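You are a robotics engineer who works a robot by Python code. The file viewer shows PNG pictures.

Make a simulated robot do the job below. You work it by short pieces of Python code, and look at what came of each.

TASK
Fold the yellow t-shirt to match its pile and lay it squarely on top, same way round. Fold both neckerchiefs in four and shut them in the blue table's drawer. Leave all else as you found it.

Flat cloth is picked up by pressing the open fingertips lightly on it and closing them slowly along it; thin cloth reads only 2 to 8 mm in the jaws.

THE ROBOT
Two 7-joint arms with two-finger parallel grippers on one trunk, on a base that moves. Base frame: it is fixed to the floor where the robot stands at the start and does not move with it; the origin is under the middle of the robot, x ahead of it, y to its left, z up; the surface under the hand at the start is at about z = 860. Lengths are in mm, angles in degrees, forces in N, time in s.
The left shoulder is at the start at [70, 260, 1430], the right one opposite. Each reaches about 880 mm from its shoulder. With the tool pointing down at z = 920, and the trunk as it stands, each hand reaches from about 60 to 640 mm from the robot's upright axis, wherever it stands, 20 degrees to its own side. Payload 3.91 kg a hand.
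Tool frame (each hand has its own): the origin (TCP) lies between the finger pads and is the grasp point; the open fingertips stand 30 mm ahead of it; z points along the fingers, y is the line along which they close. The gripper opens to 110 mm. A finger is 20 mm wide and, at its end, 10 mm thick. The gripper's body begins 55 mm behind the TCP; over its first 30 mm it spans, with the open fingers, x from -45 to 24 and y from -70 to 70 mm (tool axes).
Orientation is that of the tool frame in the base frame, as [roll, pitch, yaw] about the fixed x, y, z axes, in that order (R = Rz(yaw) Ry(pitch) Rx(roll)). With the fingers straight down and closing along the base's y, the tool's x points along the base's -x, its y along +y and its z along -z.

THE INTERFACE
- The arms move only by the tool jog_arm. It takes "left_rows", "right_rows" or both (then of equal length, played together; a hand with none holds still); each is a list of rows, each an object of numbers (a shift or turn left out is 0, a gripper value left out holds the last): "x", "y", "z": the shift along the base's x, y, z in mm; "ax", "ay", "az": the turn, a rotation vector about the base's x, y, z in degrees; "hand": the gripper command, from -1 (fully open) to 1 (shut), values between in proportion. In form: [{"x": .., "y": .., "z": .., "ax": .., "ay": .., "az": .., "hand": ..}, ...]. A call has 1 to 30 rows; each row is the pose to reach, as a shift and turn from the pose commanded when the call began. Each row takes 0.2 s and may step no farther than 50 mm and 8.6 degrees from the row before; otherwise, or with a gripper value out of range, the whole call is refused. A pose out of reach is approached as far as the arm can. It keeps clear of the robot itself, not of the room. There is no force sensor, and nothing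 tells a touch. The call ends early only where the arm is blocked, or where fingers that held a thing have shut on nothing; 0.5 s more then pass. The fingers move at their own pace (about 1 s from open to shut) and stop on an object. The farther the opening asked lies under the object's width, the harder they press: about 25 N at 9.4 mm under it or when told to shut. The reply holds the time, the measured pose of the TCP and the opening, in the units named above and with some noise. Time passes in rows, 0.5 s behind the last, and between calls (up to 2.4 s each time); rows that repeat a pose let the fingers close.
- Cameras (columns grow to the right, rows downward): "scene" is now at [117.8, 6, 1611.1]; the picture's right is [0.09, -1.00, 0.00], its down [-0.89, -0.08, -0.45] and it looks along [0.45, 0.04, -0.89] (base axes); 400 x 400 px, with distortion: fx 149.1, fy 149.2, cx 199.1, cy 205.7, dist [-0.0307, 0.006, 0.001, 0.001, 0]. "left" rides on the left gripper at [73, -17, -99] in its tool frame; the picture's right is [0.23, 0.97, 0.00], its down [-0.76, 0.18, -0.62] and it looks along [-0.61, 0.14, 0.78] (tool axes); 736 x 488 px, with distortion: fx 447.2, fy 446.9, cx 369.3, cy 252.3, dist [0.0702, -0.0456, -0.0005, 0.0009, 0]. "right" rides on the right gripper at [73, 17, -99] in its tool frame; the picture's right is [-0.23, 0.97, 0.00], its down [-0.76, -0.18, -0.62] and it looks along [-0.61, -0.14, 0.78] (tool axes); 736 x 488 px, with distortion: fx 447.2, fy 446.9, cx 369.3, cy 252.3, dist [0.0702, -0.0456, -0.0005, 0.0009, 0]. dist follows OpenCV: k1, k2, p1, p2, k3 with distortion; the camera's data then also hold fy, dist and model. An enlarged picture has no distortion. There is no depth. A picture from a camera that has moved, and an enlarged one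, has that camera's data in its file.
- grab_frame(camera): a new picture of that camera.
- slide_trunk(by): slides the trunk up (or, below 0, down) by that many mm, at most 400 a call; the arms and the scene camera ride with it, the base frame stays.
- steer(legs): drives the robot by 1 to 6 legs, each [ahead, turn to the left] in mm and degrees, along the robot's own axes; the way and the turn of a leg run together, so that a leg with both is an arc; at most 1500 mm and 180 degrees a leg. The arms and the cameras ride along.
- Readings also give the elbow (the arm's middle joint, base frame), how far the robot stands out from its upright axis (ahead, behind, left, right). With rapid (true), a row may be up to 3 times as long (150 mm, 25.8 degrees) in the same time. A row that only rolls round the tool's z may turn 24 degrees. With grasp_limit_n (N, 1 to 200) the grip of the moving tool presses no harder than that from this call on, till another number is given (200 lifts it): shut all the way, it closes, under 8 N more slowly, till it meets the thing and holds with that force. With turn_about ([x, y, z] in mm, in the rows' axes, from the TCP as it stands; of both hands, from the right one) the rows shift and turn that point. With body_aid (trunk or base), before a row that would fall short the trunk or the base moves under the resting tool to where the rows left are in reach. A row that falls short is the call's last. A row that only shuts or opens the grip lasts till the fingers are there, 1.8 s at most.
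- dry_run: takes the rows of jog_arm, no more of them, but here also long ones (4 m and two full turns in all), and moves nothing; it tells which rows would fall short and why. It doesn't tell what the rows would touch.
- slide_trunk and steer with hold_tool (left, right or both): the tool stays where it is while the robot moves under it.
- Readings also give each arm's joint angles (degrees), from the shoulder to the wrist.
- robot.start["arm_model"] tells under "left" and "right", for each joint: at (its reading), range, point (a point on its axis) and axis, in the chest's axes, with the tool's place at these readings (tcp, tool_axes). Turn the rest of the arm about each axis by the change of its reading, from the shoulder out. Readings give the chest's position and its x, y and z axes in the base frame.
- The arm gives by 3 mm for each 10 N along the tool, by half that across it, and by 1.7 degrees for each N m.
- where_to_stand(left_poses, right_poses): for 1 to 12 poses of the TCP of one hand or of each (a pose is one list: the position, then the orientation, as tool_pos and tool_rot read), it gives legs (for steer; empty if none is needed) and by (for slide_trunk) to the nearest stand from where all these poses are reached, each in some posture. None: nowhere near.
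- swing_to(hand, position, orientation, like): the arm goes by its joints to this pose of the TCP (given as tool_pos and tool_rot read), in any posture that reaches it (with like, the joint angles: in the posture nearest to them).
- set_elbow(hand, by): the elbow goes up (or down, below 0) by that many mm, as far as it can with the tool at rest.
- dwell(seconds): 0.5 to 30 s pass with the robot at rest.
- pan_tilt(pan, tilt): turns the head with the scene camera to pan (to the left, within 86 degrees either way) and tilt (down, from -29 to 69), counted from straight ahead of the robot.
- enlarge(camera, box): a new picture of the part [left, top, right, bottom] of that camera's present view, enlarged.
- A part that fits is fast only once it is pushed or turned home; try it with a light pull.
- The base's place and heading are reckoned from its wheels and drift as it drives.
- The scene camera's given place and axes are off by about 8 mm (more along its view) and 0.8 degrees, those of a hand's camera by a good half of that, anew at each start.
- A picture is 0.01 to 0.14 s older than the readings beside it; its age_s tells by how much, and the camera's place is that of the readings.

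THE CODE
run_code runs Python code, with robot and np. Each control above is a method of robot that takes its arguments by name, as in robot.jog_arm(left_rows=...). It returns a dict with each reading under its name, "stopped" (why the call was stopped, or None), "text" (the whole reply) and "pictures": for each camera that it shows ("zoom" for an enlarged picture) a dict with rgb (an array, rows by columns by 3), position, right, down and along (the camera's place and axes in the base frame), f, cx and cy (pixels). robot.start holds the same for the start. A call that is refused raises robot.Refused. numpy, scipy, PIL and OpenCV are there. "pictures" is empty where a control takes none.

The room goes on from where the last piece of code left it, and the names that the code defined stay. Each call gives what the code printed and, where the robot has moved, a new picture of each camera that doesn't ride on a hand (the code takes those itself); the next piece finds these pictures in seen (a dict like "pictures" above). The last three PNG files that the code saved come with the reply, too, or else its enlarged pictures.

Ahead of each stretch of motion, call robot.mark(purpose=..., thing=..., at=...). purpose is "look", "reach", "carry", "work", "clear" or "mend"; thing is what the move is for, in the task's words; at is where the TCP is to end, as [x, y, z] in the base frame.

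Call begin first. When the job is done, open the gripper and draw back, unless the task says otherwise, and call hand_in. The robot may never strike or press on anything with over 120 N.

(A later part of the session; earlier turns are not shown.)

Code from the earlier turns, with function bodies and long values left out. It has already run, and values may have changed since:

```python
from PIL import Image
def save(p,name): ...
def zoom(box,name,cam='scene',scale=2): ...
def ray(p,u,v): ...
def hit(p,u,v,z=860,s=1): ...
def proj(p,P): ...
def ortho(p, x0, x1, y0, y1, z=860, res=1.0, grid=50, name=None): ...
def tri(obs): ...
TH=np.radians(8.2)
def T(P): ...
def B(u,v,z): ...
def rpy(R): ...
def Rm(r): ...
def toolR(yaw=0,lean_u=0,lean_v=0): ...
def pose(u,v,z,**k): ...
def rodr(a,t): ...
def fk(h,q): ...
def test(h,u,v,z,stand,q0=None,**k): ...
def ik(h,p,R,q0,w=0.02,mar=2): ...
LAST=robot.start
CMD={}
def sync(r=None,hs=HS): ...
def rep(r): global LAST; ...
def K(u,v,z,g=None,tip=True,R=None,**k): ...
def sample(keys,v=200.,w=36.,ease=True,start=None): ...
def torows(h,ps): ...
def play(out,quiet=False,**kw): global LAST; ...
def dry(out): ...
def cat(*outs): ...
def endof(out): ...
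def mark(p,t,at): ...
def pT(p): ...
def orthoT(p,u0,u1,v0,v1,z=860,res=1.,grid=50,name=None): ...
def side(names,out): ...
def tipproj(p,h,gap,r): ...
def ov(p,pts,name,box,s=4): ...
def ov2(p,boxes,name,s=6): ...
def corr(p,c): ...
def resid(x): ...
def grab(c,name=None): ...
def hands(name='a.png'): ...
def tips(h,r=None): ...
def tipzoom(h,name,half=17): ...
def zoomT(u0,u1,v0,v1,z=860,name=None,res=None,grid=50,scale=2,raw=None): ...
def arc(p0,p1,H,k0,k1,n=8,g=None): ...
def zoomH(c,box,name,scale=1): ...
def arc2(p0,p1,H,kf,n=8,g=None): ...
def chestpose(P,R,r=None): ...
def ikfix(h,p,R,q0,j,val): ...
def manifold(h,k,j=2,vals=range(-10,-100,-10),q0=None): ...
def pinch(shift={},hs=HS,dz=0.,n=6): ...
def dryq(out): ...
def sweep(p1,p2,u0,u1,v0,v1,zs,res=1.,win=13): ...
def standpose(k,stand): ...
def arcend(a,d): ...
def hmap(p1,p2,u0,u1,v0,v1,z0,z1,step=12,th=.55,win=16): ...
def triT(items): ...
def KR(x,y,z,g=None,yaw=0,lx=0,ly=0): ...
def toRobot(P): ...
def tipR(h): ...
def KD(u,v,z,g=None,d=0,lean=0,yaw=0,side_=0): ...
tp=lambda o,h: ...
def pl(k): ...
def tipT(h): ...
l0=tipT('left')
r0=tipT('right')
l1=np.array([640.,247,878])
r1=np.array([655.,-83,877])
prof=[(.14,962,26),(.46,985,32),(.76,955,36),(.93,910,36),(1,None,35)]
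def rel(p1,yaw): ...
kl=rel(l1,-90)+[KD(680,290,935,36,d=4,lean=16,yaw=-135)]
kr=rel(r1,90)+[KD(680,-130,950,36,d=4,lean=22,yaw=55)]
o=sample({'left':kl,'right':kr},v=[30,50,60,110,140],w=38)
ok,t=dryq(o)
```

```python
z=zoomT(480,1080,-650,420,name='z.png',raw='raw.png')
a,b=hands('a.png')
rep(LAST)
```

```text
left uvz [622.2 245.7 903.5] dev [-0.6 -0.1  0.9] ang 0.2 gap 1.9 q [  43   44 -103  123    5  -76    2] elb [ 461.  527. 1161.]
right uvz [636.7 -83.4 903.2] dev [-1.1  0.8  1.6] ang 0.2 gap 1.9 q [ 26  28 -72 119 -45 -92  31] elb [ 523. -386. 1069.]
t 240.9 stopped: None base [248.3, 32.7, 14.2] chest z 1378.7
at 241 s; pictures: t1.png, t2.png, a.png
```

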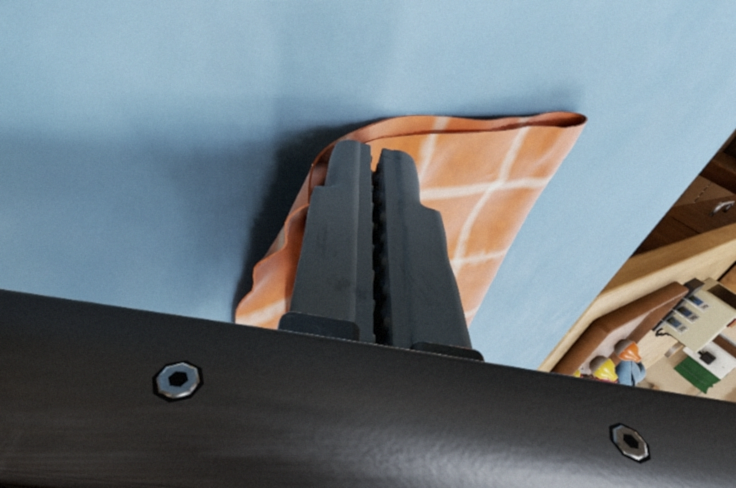

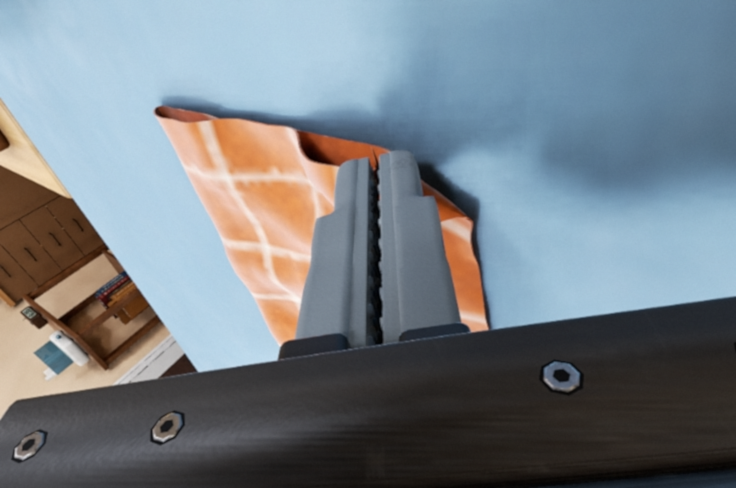

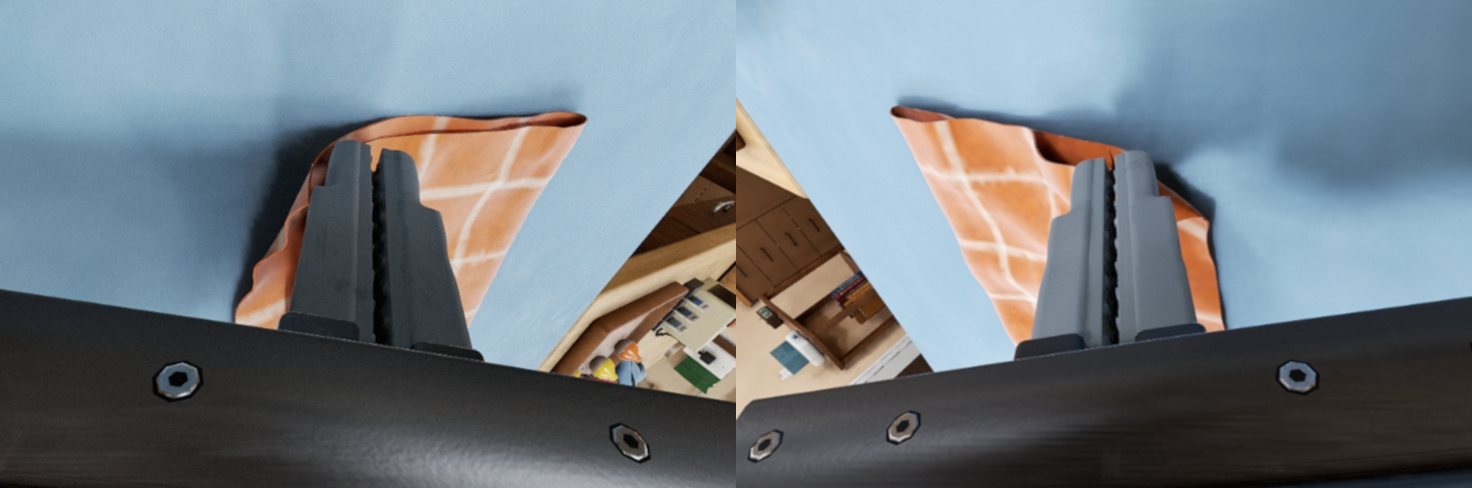

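View z.png

```text
The path z.png is not an absolute path, it should start with `/`. Maybe you meant /z.png?
```

```python
import os
print(os.getcwd())
z=zoomT(480,1080,-650,420,name='z.png',raw='raw.png')
```

```text
/workdir/runs/start0
at 241 s; pictures: z.png, raw.png
```

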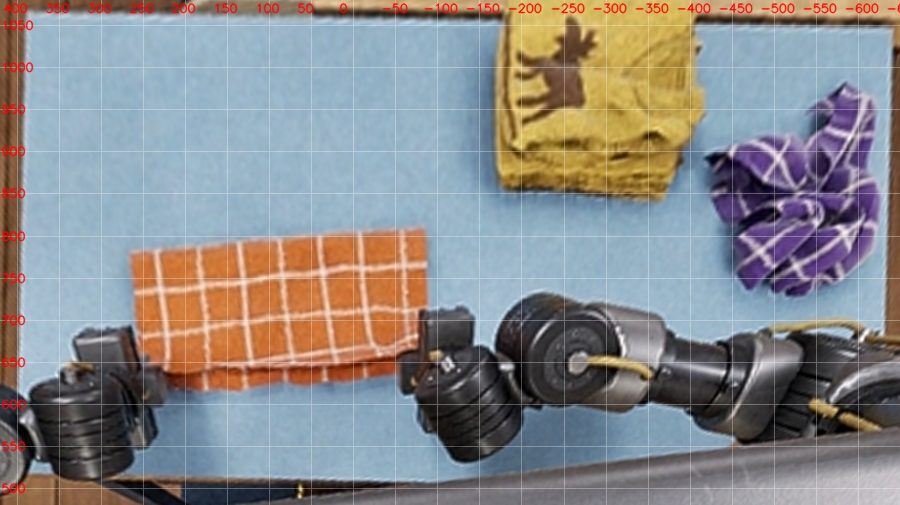

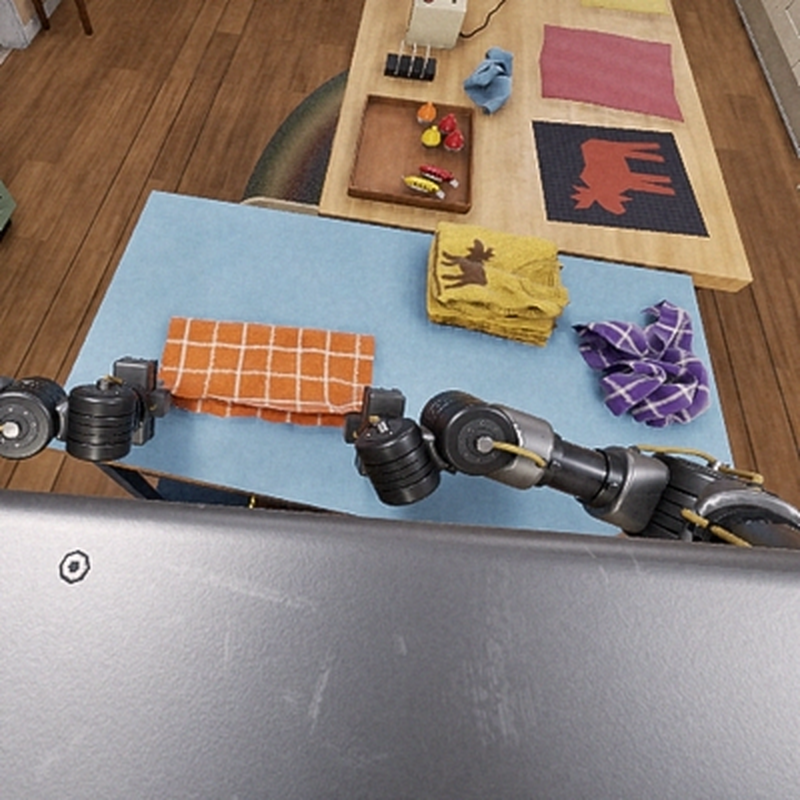

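```python
def rel2(p1,yaw,L=(28,14,8,13),dv=0):
    u,v,z=p1
    zz=lambda lean,g: 861.5+ (g/2+10)*np.sin(np.radians(lean))+1.5
    return [KD(u-3,v,876,14,d=4,lean=L[0],yaw=yaw),KD(u-14,v,max(869,zz(L[1],14)+1),14,d=4,lean=L[1],yaw=yaw),KD(u-36,v+dv,max(866,zz(L[2],14)),14,d=4,lean=L[2],yaw=yaw),KD(u-38,v+dv,900,20,d=4,lean=L[3],yaw=yaw)]
for L in [(28,14,8,13),(28,18,14,18),(30,22,18,22),(30,24,22,26)]:
    o=sample({'left':rel2(l1,-90,L),'right':rel2(r1,90,L)},v=[60,60,70,150])
    print(L,len(o['left']),dryq(o))
```

```text
(28, 14, 8, 13) 7 (True, 'every row is in reach')
(28, 18, 14, 18) 6 (True, 'every row is in reach')
(30, 22, 18, 22) 6 (True, 'every row is in reach')
(30, 24, 22, 26) 6 (True, 'every row is in reach')
at 241 s; pictures: scene
```

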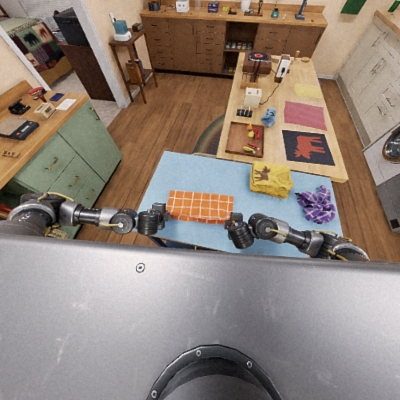

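```python
zp=zoomT(700,1020,-660,-360,z=875,name='z.png',raw='raw.png',grid=50)
print(zp['rgb'].shape)
```

```text
(400, 400, 3)
at 241 s; pictures: z.png, raw.png
```

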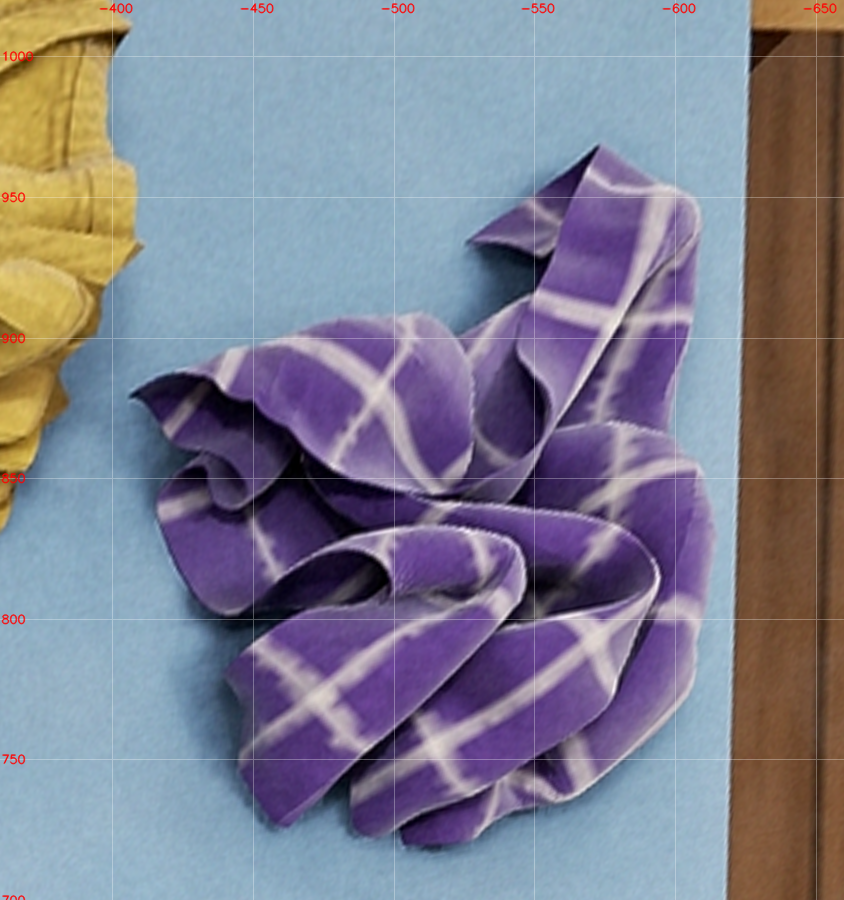

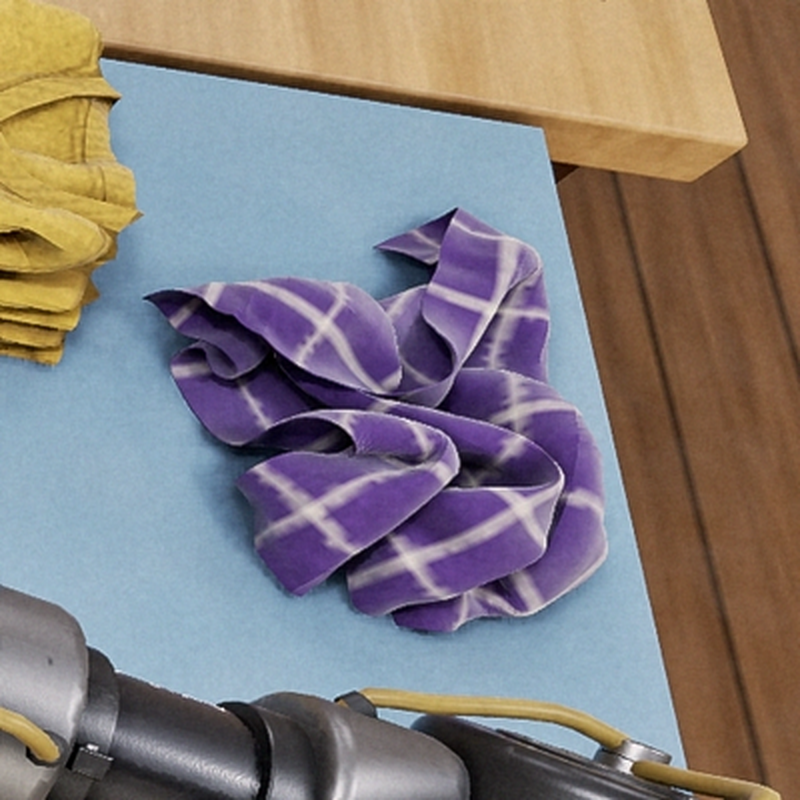

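```python
L=(28,16,10,15)
kl=rel2(l1,-90,L)+[KD(650,275,935,30,d=4,lean=12,yaw=-130),KD(692,272,925,36,d=4,lean=8,yaw=-178)]
kr=rel2(r1,90,L)+[KD(630,-130,940,24,d=4,lean=22,yaw=80),KD(660,-190,960,30,d=4,lean=20,yaw=60)]
oRel=sample({'left':kl,'right':kr},v=[60,60,70,150,200,200],w=40)
print(len(oRel['left']),dryq(oRel))
for lu,lv in [(8,0),(20,0),(30,0),(20,-15),(30,-15)]:
    ks=[KD(697,258,860,36,d=4,lean=8,yaw=-178)]
    for i in range(1,9):
        a=np.pi*i/8; f=(1-np.cos(a))/2
        ks.append(KD(697+26*f,258-340*f,865+130*np.sin(a),0,d=4,lean=8+(lu-8)*f,yaw=-178,side_=lv*f))
    o2=sample({'left':ks,'right':[KD(660,-300,960,30,d=4,lean=20,yaw=30)]*len(ks)},start=endof(oRel))
    print(lu,lv,dryq(cat(oRel,o2)))
```

```text
17 (True, 'every row is in reach')
8 0 (False, 'left hand would fall short: row 22, 23, 24, 25, 26, 27, 28, 29, 30 (row 22: joint 6 at its end (1 is at the shoulder); short by 71.0 mm and 0.0 degrees; another posture of the arm reaches the last pose; with body_aid the robot looks for a place from which the rows are in reach)')
20 0 (False, 'left hand would fall short: row 22, 23, 24, 25, 28, 29, 30 (row 22: joint 6 at its end (1 is at the shoulder); short by 56.0 mm and 1.0 degrees; another posture of the arm reaches the last pose; with body_aid the robot looks for a place from which the rows are in reach)')
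30 0 (False, 'left hand would fall short: row 22, 23, 24 (row 22: joint 6 at its end (1 is at the shoulder); short by 35.0 mm and 2.0 degrees; the last pose is in reach with the trunk moved by -50.0 mm; with body_aid the robot looks for a place from which the rows are in reach)')
20 -15 (False, 'left hand would fall short: row 22, 23, 24, 27, 28, 29, 30 (row 22: joint 6 at its end (1 is at the shoulder); short by 47.0 mm and 2.0 degrees; another posture of the arm reaches the last pose; with body_aid the robot looks for a place from which the rows are in reach)')
30 -15 (False, 'left hand would fall short: row 22 (row 22: joint 6 at its end (1 is at the shoulder); short by 17.0 mm and 1.0 degrees; the last pose is in reach with the trunk moved by -50.0 mm; with body_aid the robot looks for a place from which the rows are in reach)')
at 241 s; pictures: scene
```

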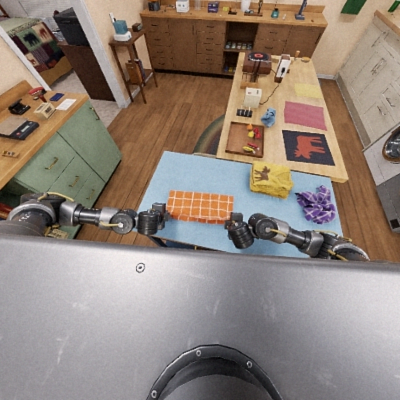

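```python
def foldkeys(lu0=8,lu1=15,lum=20,H=125):
    ks=[KD(697,258,860,36,d=4,lean=lu0,yaw=-178)]
    for i in range(1,9):
        a=np.pi*i/8; f=(1-np.cos(a))/2
        ks.append(KD(697+26*f,258-340*f,865+H*np.sin(a),0,d=4,lean=lu0+(lu1-lu0)*f+(lum-(lu0+lu1)/2)*np.sin(a),yaw=-178))
    return ks
for leg in [(-60,-18),(-80,-18),(-80,-14),(-40,-22)]:
    st=arcend(*leg)
    kl=rel2(l1,-90,L)+[KD(640,300,935,30,d=4,lean=12,yaw=-120),standpose(KD(690,275,935,36,d=4,lean=8,yaw=-178),st)]
    kr=rel2(r1,90,L)+[KD(630,-120,940,24,d=4,lean=22,yaw=80),KD(660,-170,965,30,d=4,lean=20,yaw=60)]
    oRel=sample({'left':kl,'right':kr},v=[60,60,70,150,200,200],w=40)
    for lum in (15,25):
        ks=[standpose(k,st) for k in foldkeys(lum=lum)]
        o2=sample({'left':ks,'right':[kr[-1]]*len(ks)},start=endof(oRel))
        print(leg,np.round(st),lum,dryq(cat(oRel,o2)))
```

```text
(-60, -18) [191.   0. -12.] 15 (False, 'left hand would fall short: row 14, 15, 21, 22, 23, 24, 25 (row 14: joint 6 at its end (1 is at the shoulder); short by 24.0 mm and 8.0 degrees; another posture of the arm reaches the last pose; with body_aid the robot looks for a place from which the rows are in reach)')
(-60, -18) [191.   0. -12.] 25 (False, 'left hand would fall short: row 14, 15 (row 14: joint 6 at its end (1 is at the shoulder); short by 24.0 mm and 8.0 degrees; another posture of the arm reaches the last pose; with body_aid the robot looks for a place from which the rows are in reach)')
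(-80, -18) [171.   1. -12.] 15 (False, 'left hand would fall short: row 21, 22, 23, 24 (row 21: joint 6 at its end (1 is at the shoulder); short by 19.0 mm and 0.0 degrees; another posture of the arm reaches the last pose; with body_aid the robot looks for a place from which the rows are in reach)')
(-80, -18) [171.   1. -12.] 25 (True, 'every row is in reach')
(-80, -14) [171.  -2.  -8.] 15 (False, 'left hand would fall short: row 21, 22, 23, 24 (row 21: joint 6 at its end (1 is at the shoulder); short by 6.0 mm and 0.0 degrees; another posture of the arm reaches the last pose; with body_aid the robot looks for a place from which the rows are in reach)')
(-80, -14) [171.  -2.  -8.] 25 (True, 'every row is in reach')
(-40, -22) [211.   0. -16.] 15 (False, 'left hand would fall short: row 13, 14, 15, 16, 21, 22, 23, 24, 25, 26 (row 13: joint 6 at its end (1 is at the shoulder); short by 18.0 mm and 4.0 degrees; another posture of the arm reaches the last pose; with body_aid the robot looks for a place from which the rows are in reach)')
(-40, -22) [211.   0. -16.] 25 (False, 'left hand would fall short: row 13, 14, 15, 16 (row 13: joint 6 at its end (1 is at the shoulder); short by 18.0 mm and 4.0 degrees; another posture of the arm reaches the last pose; with body_aid the robot looks for a place from which the rows are in reach)')
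at 241 s; pictures: scene
```

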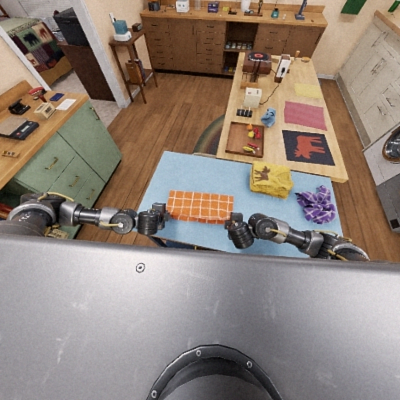

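```python
leg=(-90,-15); st=arcend(*leg)
kl=rel2(l1,-90,L)+[KD(650,300,935,30,d=4,lean=12,yaw=-120),standpose(KD(690,280,935,36,d=4,lean=8,yaw=-178),st)]
kr=rel2(r1,90,L)+[KD(630,-120,940,24,d=4,lean=22,yaw=80),KD(680,-170,965,30,d=4,lean=20,yaw=60)]
oRel=sample({'left':kl,'right':kr},v=[60,60,70,150,200,200],w=40)
ok,txt=dryq(oRel); print(txt)
if ok:
    mark('clear','orange neckerchief',kl[-1][0])
    play(oRel)
    mark('reach','orange neckerchief',KD(690,280,935,36,d=4,lean=8,yaw=-178)[0])
    r=robot.steer(legs=[list(leg)]); sync(r); rep(r)
    z=zoomT(540,900,-160,340,name='z.png',grid=50)
    pL=grab('left','a.png')
    orthoT(pL,560,840,120,340,860,.35,20,'b.png')
```

```text
every row is in reach
left uvz [684.3 403.  965.7] dev [-0.8 -0.7  1. ] ang 0.2 gap 35.8 q [  14   -4   24  110  -18 -114 -172] elb [ 413.  266. 1019.]
right uvz [ 668.1 -170.4  994.9] dev [-1.6  0.3  1.7] ang 0.3 gap 29.4 q [  -3    1   -9  133   -9 -110  -41] elb [ 357. -254. 1000.]
t 246.1 stopped: None base [248.3, 32.7, 14.2] chest z 1379.1
left uvz [682.7 278.7 966.3] dev [0. 0. 0.] ang 0.0 gap 35.8 q [  14   -4   24  110  -18 -114 -172] elb [ 387.  216. 1019.]
right uvz [ 517.9 -271.2  995.1] dev [0. 0. 0.] ang 0.0 gap 29.4 q [  -3    1   -9  133   -9 -110  -41] elb [ 198. -270. 1000.]
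t 247.8 stopped: None base [156.9, 24.3, -1.0] chest z 1379.1
at 248 s; pictures: scene, z.png, a.png, b.png
```

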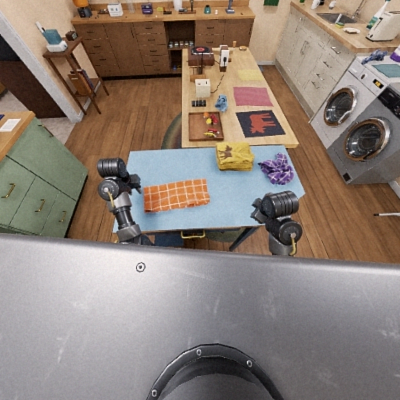

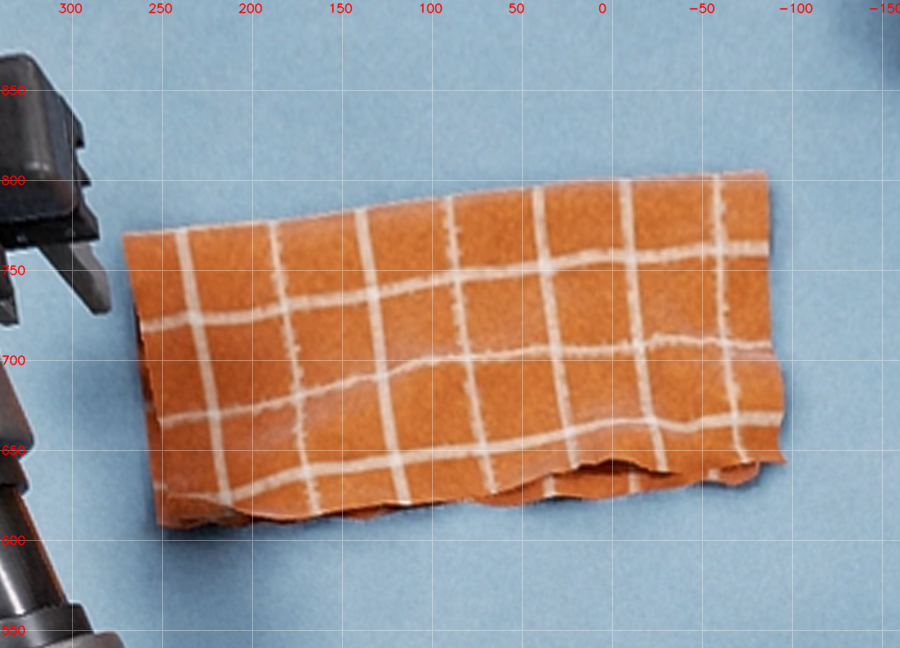

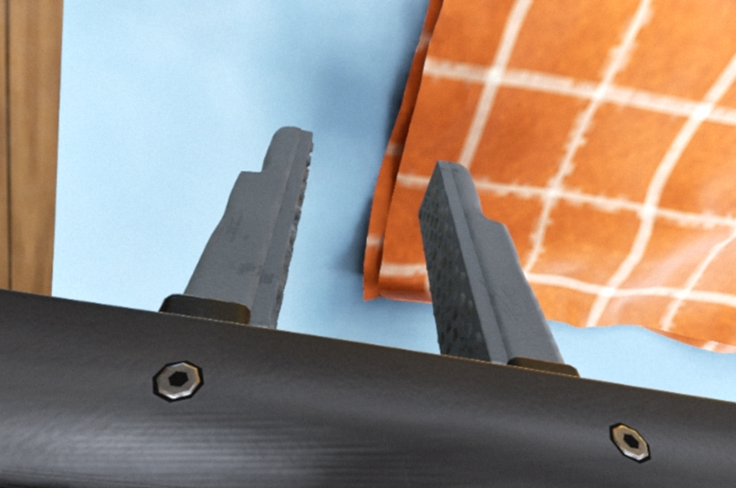

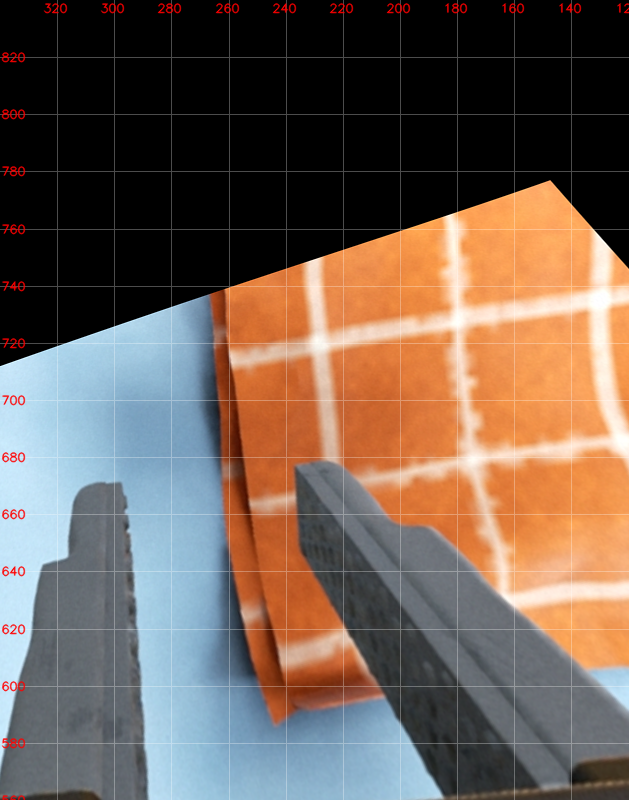

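```python
def dv(d): 
    a=TH+np.radians(d); return np.array([np.cos(a),np.sin(a),0]),np.array([-np.sin(a),np.cos(a),0])
ks=[KD(689,250,895,36,d=6,lean=6,yaw=-180,side_=-2.3),KD(689,248.5,868,36,d=6,lean=4,yaw=-180,side_=-2.3),KD(689,248.5,859.3,36,d=6,lean=4,yaw=-180,side_=-2.3)]
o=sample({'left':ks},v=[150,100,45])
ok,txt=dryq(o); print(txt)
if ok:
    mark('reach','orange neckerchief',ks[-1][0])
    play(o)
    pL=grab('left','a.png')
```

```text
every row is in reach
left uvz [688.  249.2 891.2] dev [ 1.2 -0.3  2. ] ang 0.3 gap 35.8 q [  13   -4   22   97  -24 -105 -163] elb [ 379.  215. 1016.]
right uvz [ 518.1 -271.5  994.9] dev [ 0.2 -0.2 -0.2] ang 0.0 gap 29.4 q [  -3    1   -9  133   -9 -110  -41] elb [ 198. -270.  999.]
t 249.1 stopped: None base [156.9, 24.3, -1.0] chest z 1378.9
at 249 s; pictures: scene, a.png
```

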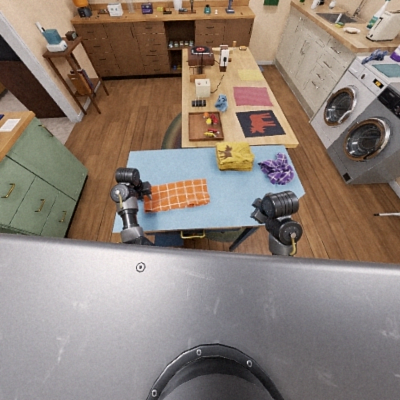

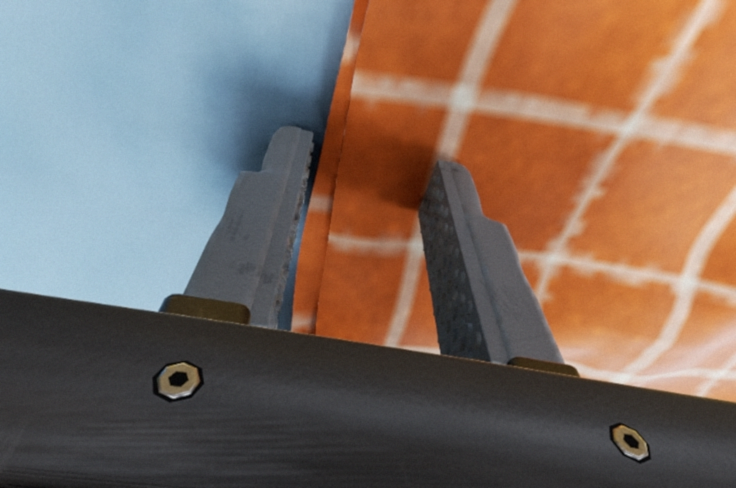

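```python
eu,ev=dv(6)
mark('work','orange neckerchief',CMD['left'][0]-10*ev)
play(pinch({'left':-10*ev},hs=['left'],n=7))
pL=grab('left','a.png'); print(tipT('left'))
z=zoomT(540,900,-160,340,name='z.png',grid=50)
```

```text
left uvz [689.2 240.6 891.6] dev [1.3 1.  2.4] ang 0.1 gap 9.0 q [  13   -4   21   97  -24 -105 -162] elb [ 378.  212. 1016.]
right uvz [ 518.3 -271.1  994.8] dev [ 0.4  0.1 -0.3] ang 0.1 gap 29.4 q [  -3    1   -9  133   -9 -110  -41] elb [ 198. -270.  999.]
t 251.3 stopped: None base [156.9, 24.3, -1.0] chest z 1378.7
[690.  238.6 859.3]
at 251 s; pictures: scene, a.png, z.png
```

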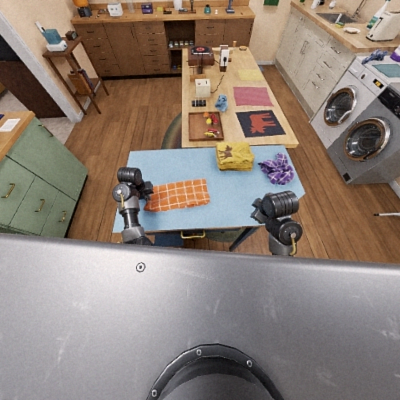

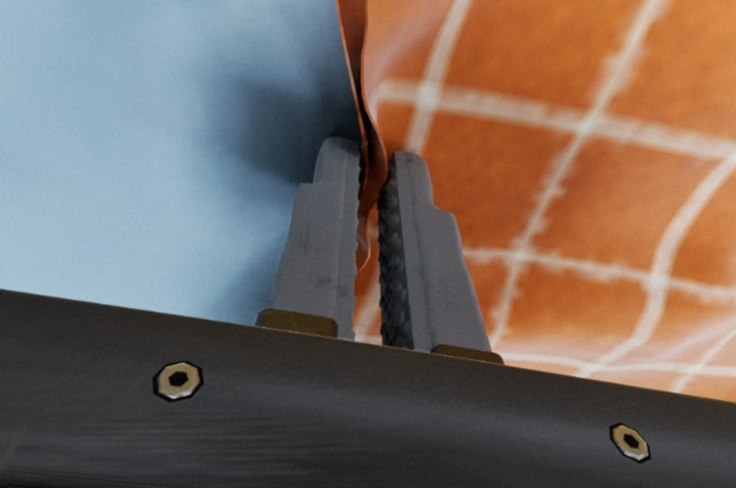

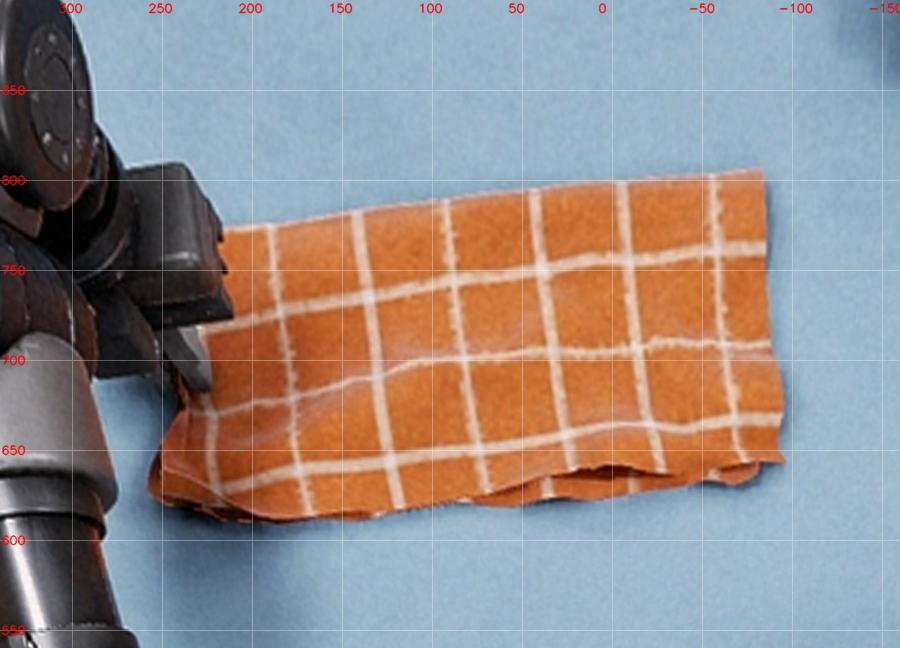

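```python
p0=tipT('left'); p1=np.array([721,-66,884.])
def fk2(sv1,lu1,lum,H=112):
    ks=[]
    for i in range(1,9):
        a=np.pi*i/8; f=(1-np.cos(a))/2; p=p0*(1-f)+p1*f; t=i/8
        ks.append(KD(p[0],p[1],p[2]+H*np.sin(a),0,d=6-2*t,lean=4+(lu1-4)*t+(lum-(4+lu1)/2)*np.sin(a),yaw=-180,side_=-2.3+(sv1+2.3)*t**1.5))
    return ks
for sv1,lu1,lum in [(25,10,20),(25,15,22),(18,15,22),(10,15,22),(0,15,22)]:
    ks=fk2(sv1,lu1,lum); o=sample({'left':ks},v=[90,130,160,170,170,160,130,90])
    ok,txt=dryq(o); print(sv1,lu1,lum,len(o['left']),txt)
    if ok: break
if ok:
    mark('work','orange neckerchief',ks[-1][0])
    play(o)
    pL=grab('left','a.png'); pR=grab('right','b.png')
    z=zoomT(540,900,-200,200,name='z.png',grid=50)
```

```text
25 10 20 18 left hand would fall short: row 10, 11, 12 (row 10: joint 6 at its end (1 is at the shoulder); short by 33.0 mm and 2.0 degrees; another posture of the arm reaches the last pose; with body_aid the robot looks for a place from which the rows are in reach)
25 15 22 18 every row is in reach
left uvz [715.7 -79.1 909.7] dev [ 1.4 -0.1 -0.5] ang 0.2 gap 2.2 q [  41  -14  -53   51   -3 -102 -117] elb [ 502.   94. 1119.]
right uvz [ 518.8 -271.1  994.7] dev [ 0.9  0.2 -0.4] ang 0.1 gap 29.4 q [  -3    1   -9  133   -9 -110  -41] elb [ 197. -271. 1000.]
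t 255.4 stopped: None base [156.9, 24.3, -1.0] chest z 1379.2
at 255 s; pictures: scene, a.png, b.png, z.png
```

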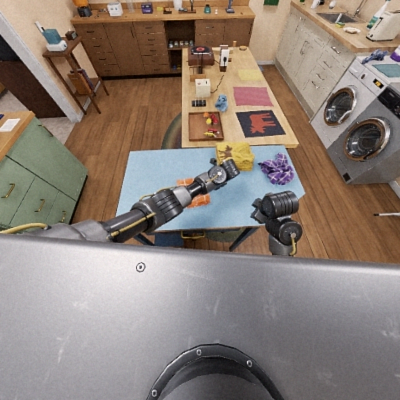

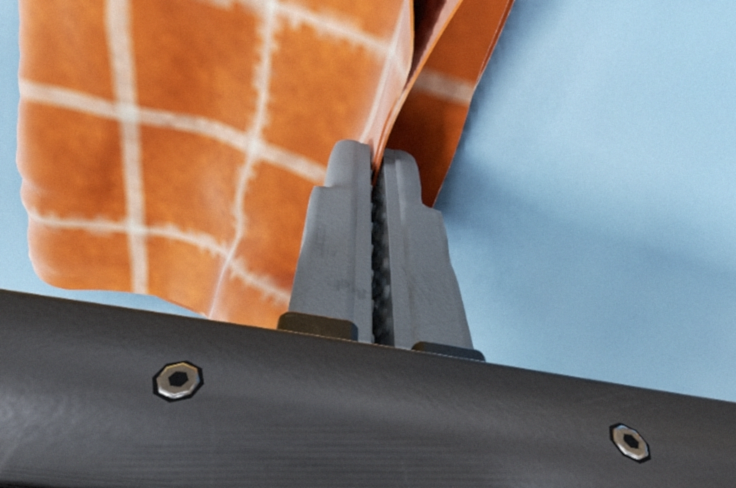

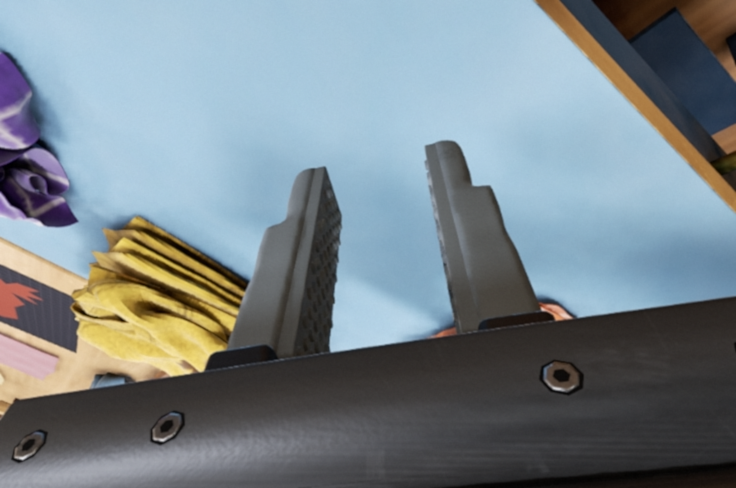

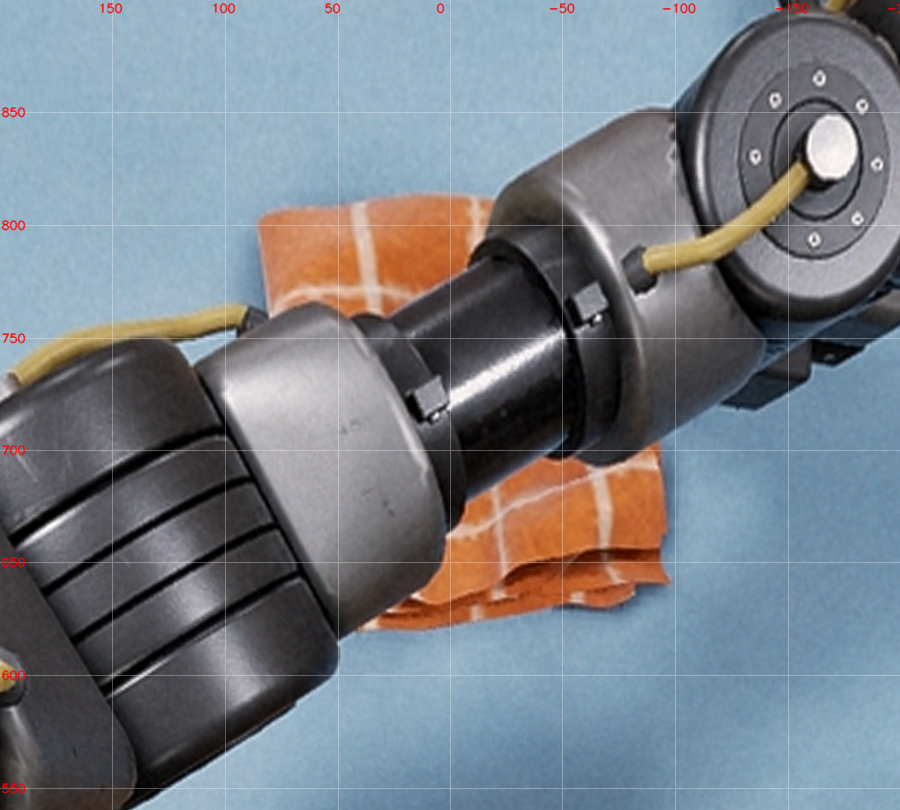

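```python
orthoT(pL,600,830,-140,110,868,.3,20,'b.png')
zl=robot.enlarge(camera='left',box=[250,0,560,260])
print(tipT('left'))
```

```text
[721. -66. 884.]
at 255 s; pictures: b.png
```

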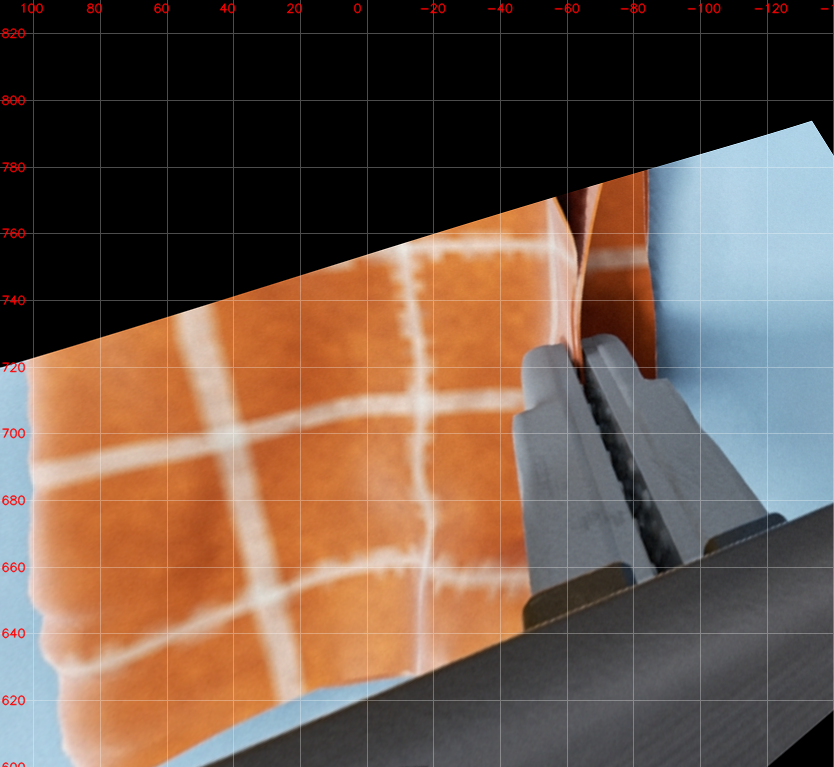

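```python
ks=[KD(718,-66,874,0,d=4,lean=14,yaw=-180,side_=16),KD(718,-72,874,26,d=4,lean=13,yaw=-180,side_=8),KD(718,-75,870,39,d=4,lean=12,yaw=-180,side_=4),KD(718,-75,860,39,d=4,lean=12,yaw=-180,side_=3.5)]
o=sample({'left':ks},v=[40,30,25,30],w=25)
ok,txt=dryq(o); print(len(o['left']),txt)
if ok:
    mark('work','orange neckerchief',ks[-1][0])
    play(o)
    pL=grab('left','a.png')
    z=zoomT(540,900,-200,200,name='z.png',grid=50)
```

```text
7 every row is in reach
left uvz [712.5 -77.4 892.6] dev [ 0.6 -0.2  3.3] ang 0.2 gap 39.0 q [  30   -9  -37   68   -7  -92 -124] elb [ 464.  137. 1071.]
right uvz [ 517.9 -270.8  995.2] dev [-0.   0.4  0.1] ang 0.1 gap 29.4 q [  -3    1   -9  133   -9 -110  -41] elb [ 197. -271. 1000.]
t 257.1 stopped: None base [156.9, 24.3, -1.0] chest z 1379.4
at 257 s; pictures: scene, a.png, z.png
```

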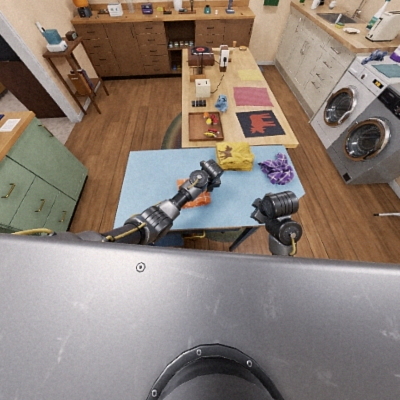

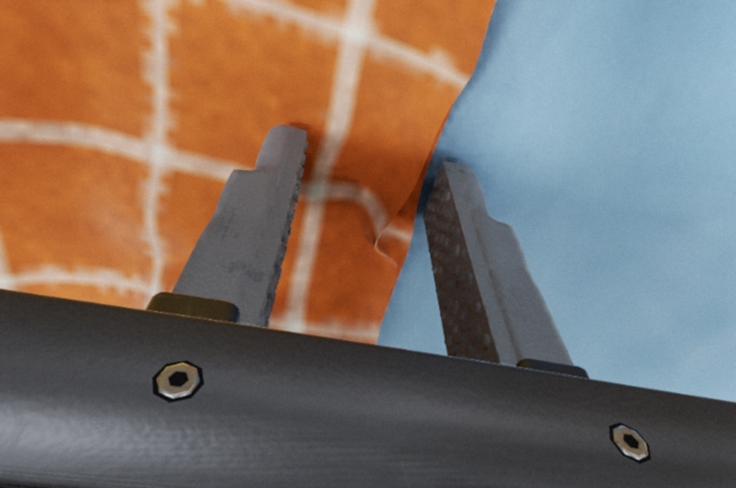

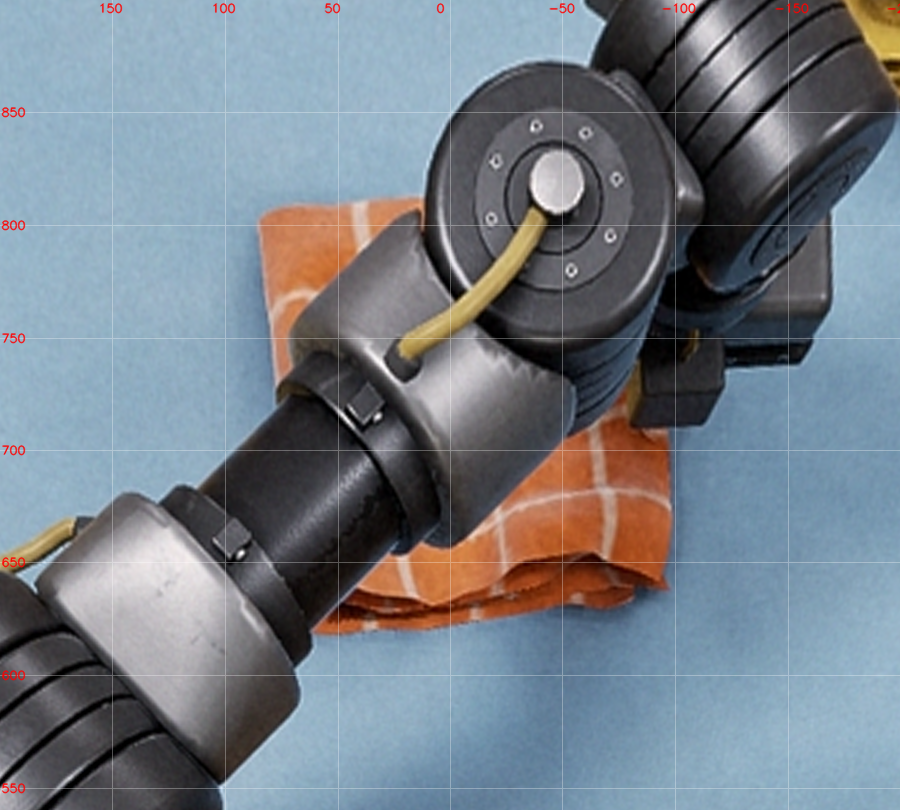

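```python
eu,ev=dv(4)
play(pinch({'left':11*ev},hs=['left'],n=7))
pL=grab('left','a.png'); print(tipT('left'))
z=zoomT(540,900,-200,200,name='z.png',grid=50)
```

```text
left uvz [712.8 -69.  893.2] dev [ 1.6 -2.7  3.9] ang 0.6 gap 6.4 q [  29   -8  -36   70   -7  -93 -124] elb [ 460.  144. 1067.]
right uvz [ 518.3 -271.4  994.8] dev [ 0.4 -0.2 -0.3] ang 0.0 gap 29.4 q [  -3    1   -9  133   -9 -110  -41] elb [ 198. -270. 1000.]
t 259.3 stopped: None base [156.9, 24.3, -1.0] chest z 1379.2
[717.2 -64.  860. ]
at 259 s; pictures: scene, a.png, z.png
```

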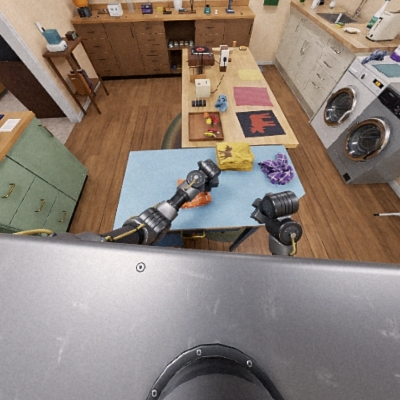

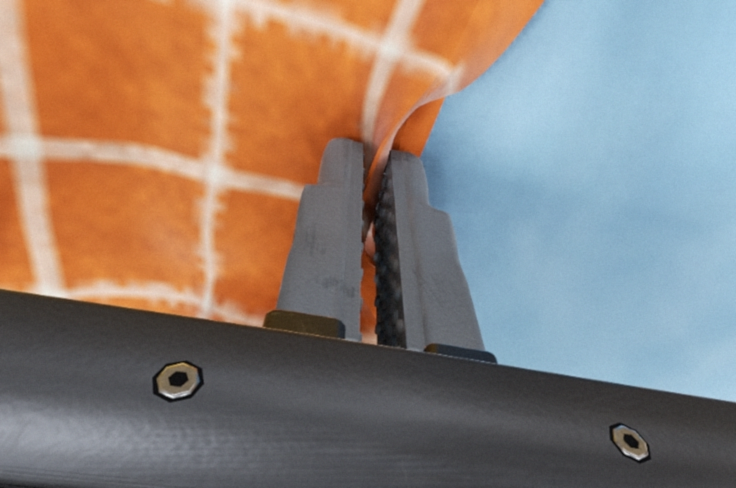

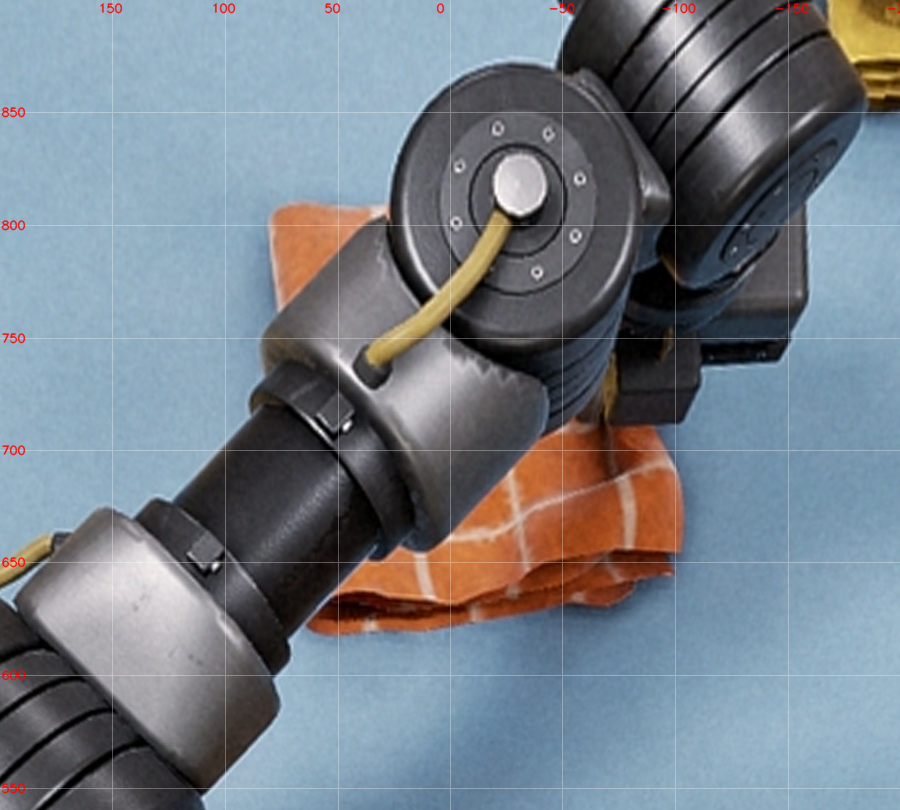

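```python
zl=robot.enlarge(camera='left',box=[300,20,560,280])
im=Image.fromarray(np.asarray(zl['pictures']['zoom']['rgb']).astype(np.uint8)); print(im.size); im.resize((im.width*2,im.height*2),Image.LANCZOS).save('a.png')
print({k:v for k,v in zl.items() if 'gap' in k})
```

```text
(736, 486)
{}
at 259 s; pictures: a.png
```

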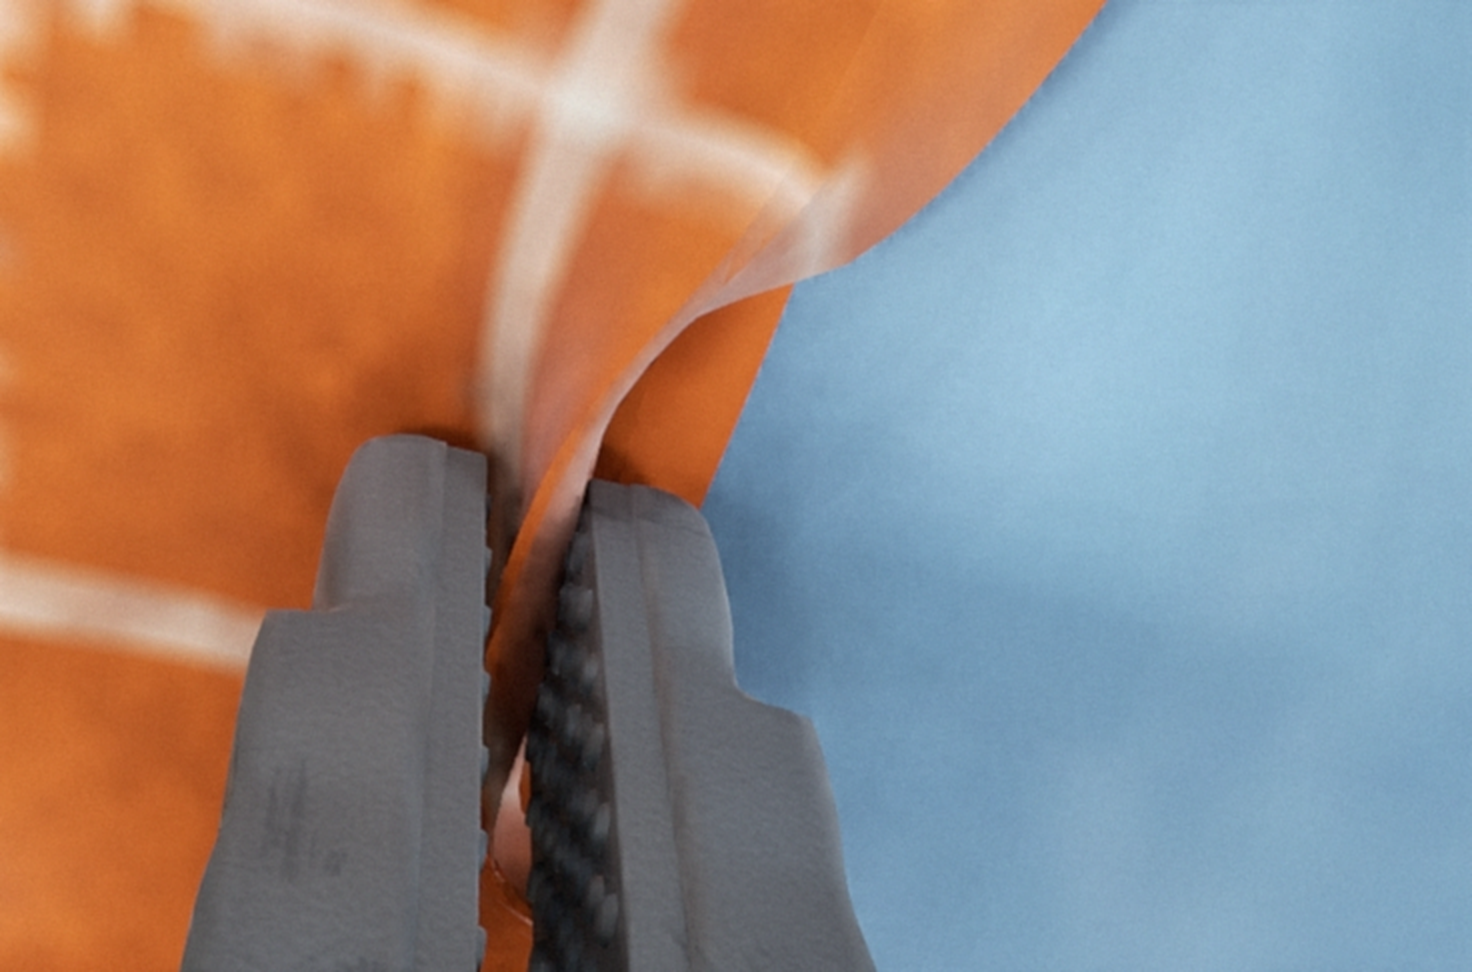

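```python
ks=[KD(717,-67,880,0,d=4,lean=12,yaw=-180,side_=8)]
o=sample({'left':ks},v=50)
mark('carry','orange neckerchief',ks[-1][0])
play(o)
pL=grab('left','a.png')
z=zoomT(560,860,-160,140,name='z.png',grid=50)
```

```text
left uvz [711.3 -71.6 908.5] dev [ 0.2 -0.  -0.6] ang 0.3 gap 3.2 q [  32   -9  -39   68   -7  -98 -122] elb [ 472.  135. 1077.]
right uvz [ 518.8 -271.4  994.6] dev [ 0.9 -0.1 -0.5] ang 0.1 gap 29.4 q [  -3    1   -9  133   -9 -110  -41] elb [ 198. -270. 1000.]
t 261.3 stopped: None base [156.9, 24.3, -1.0] chest z 1379.2
at 261 s; pictures: scene, a.png, z.png
```

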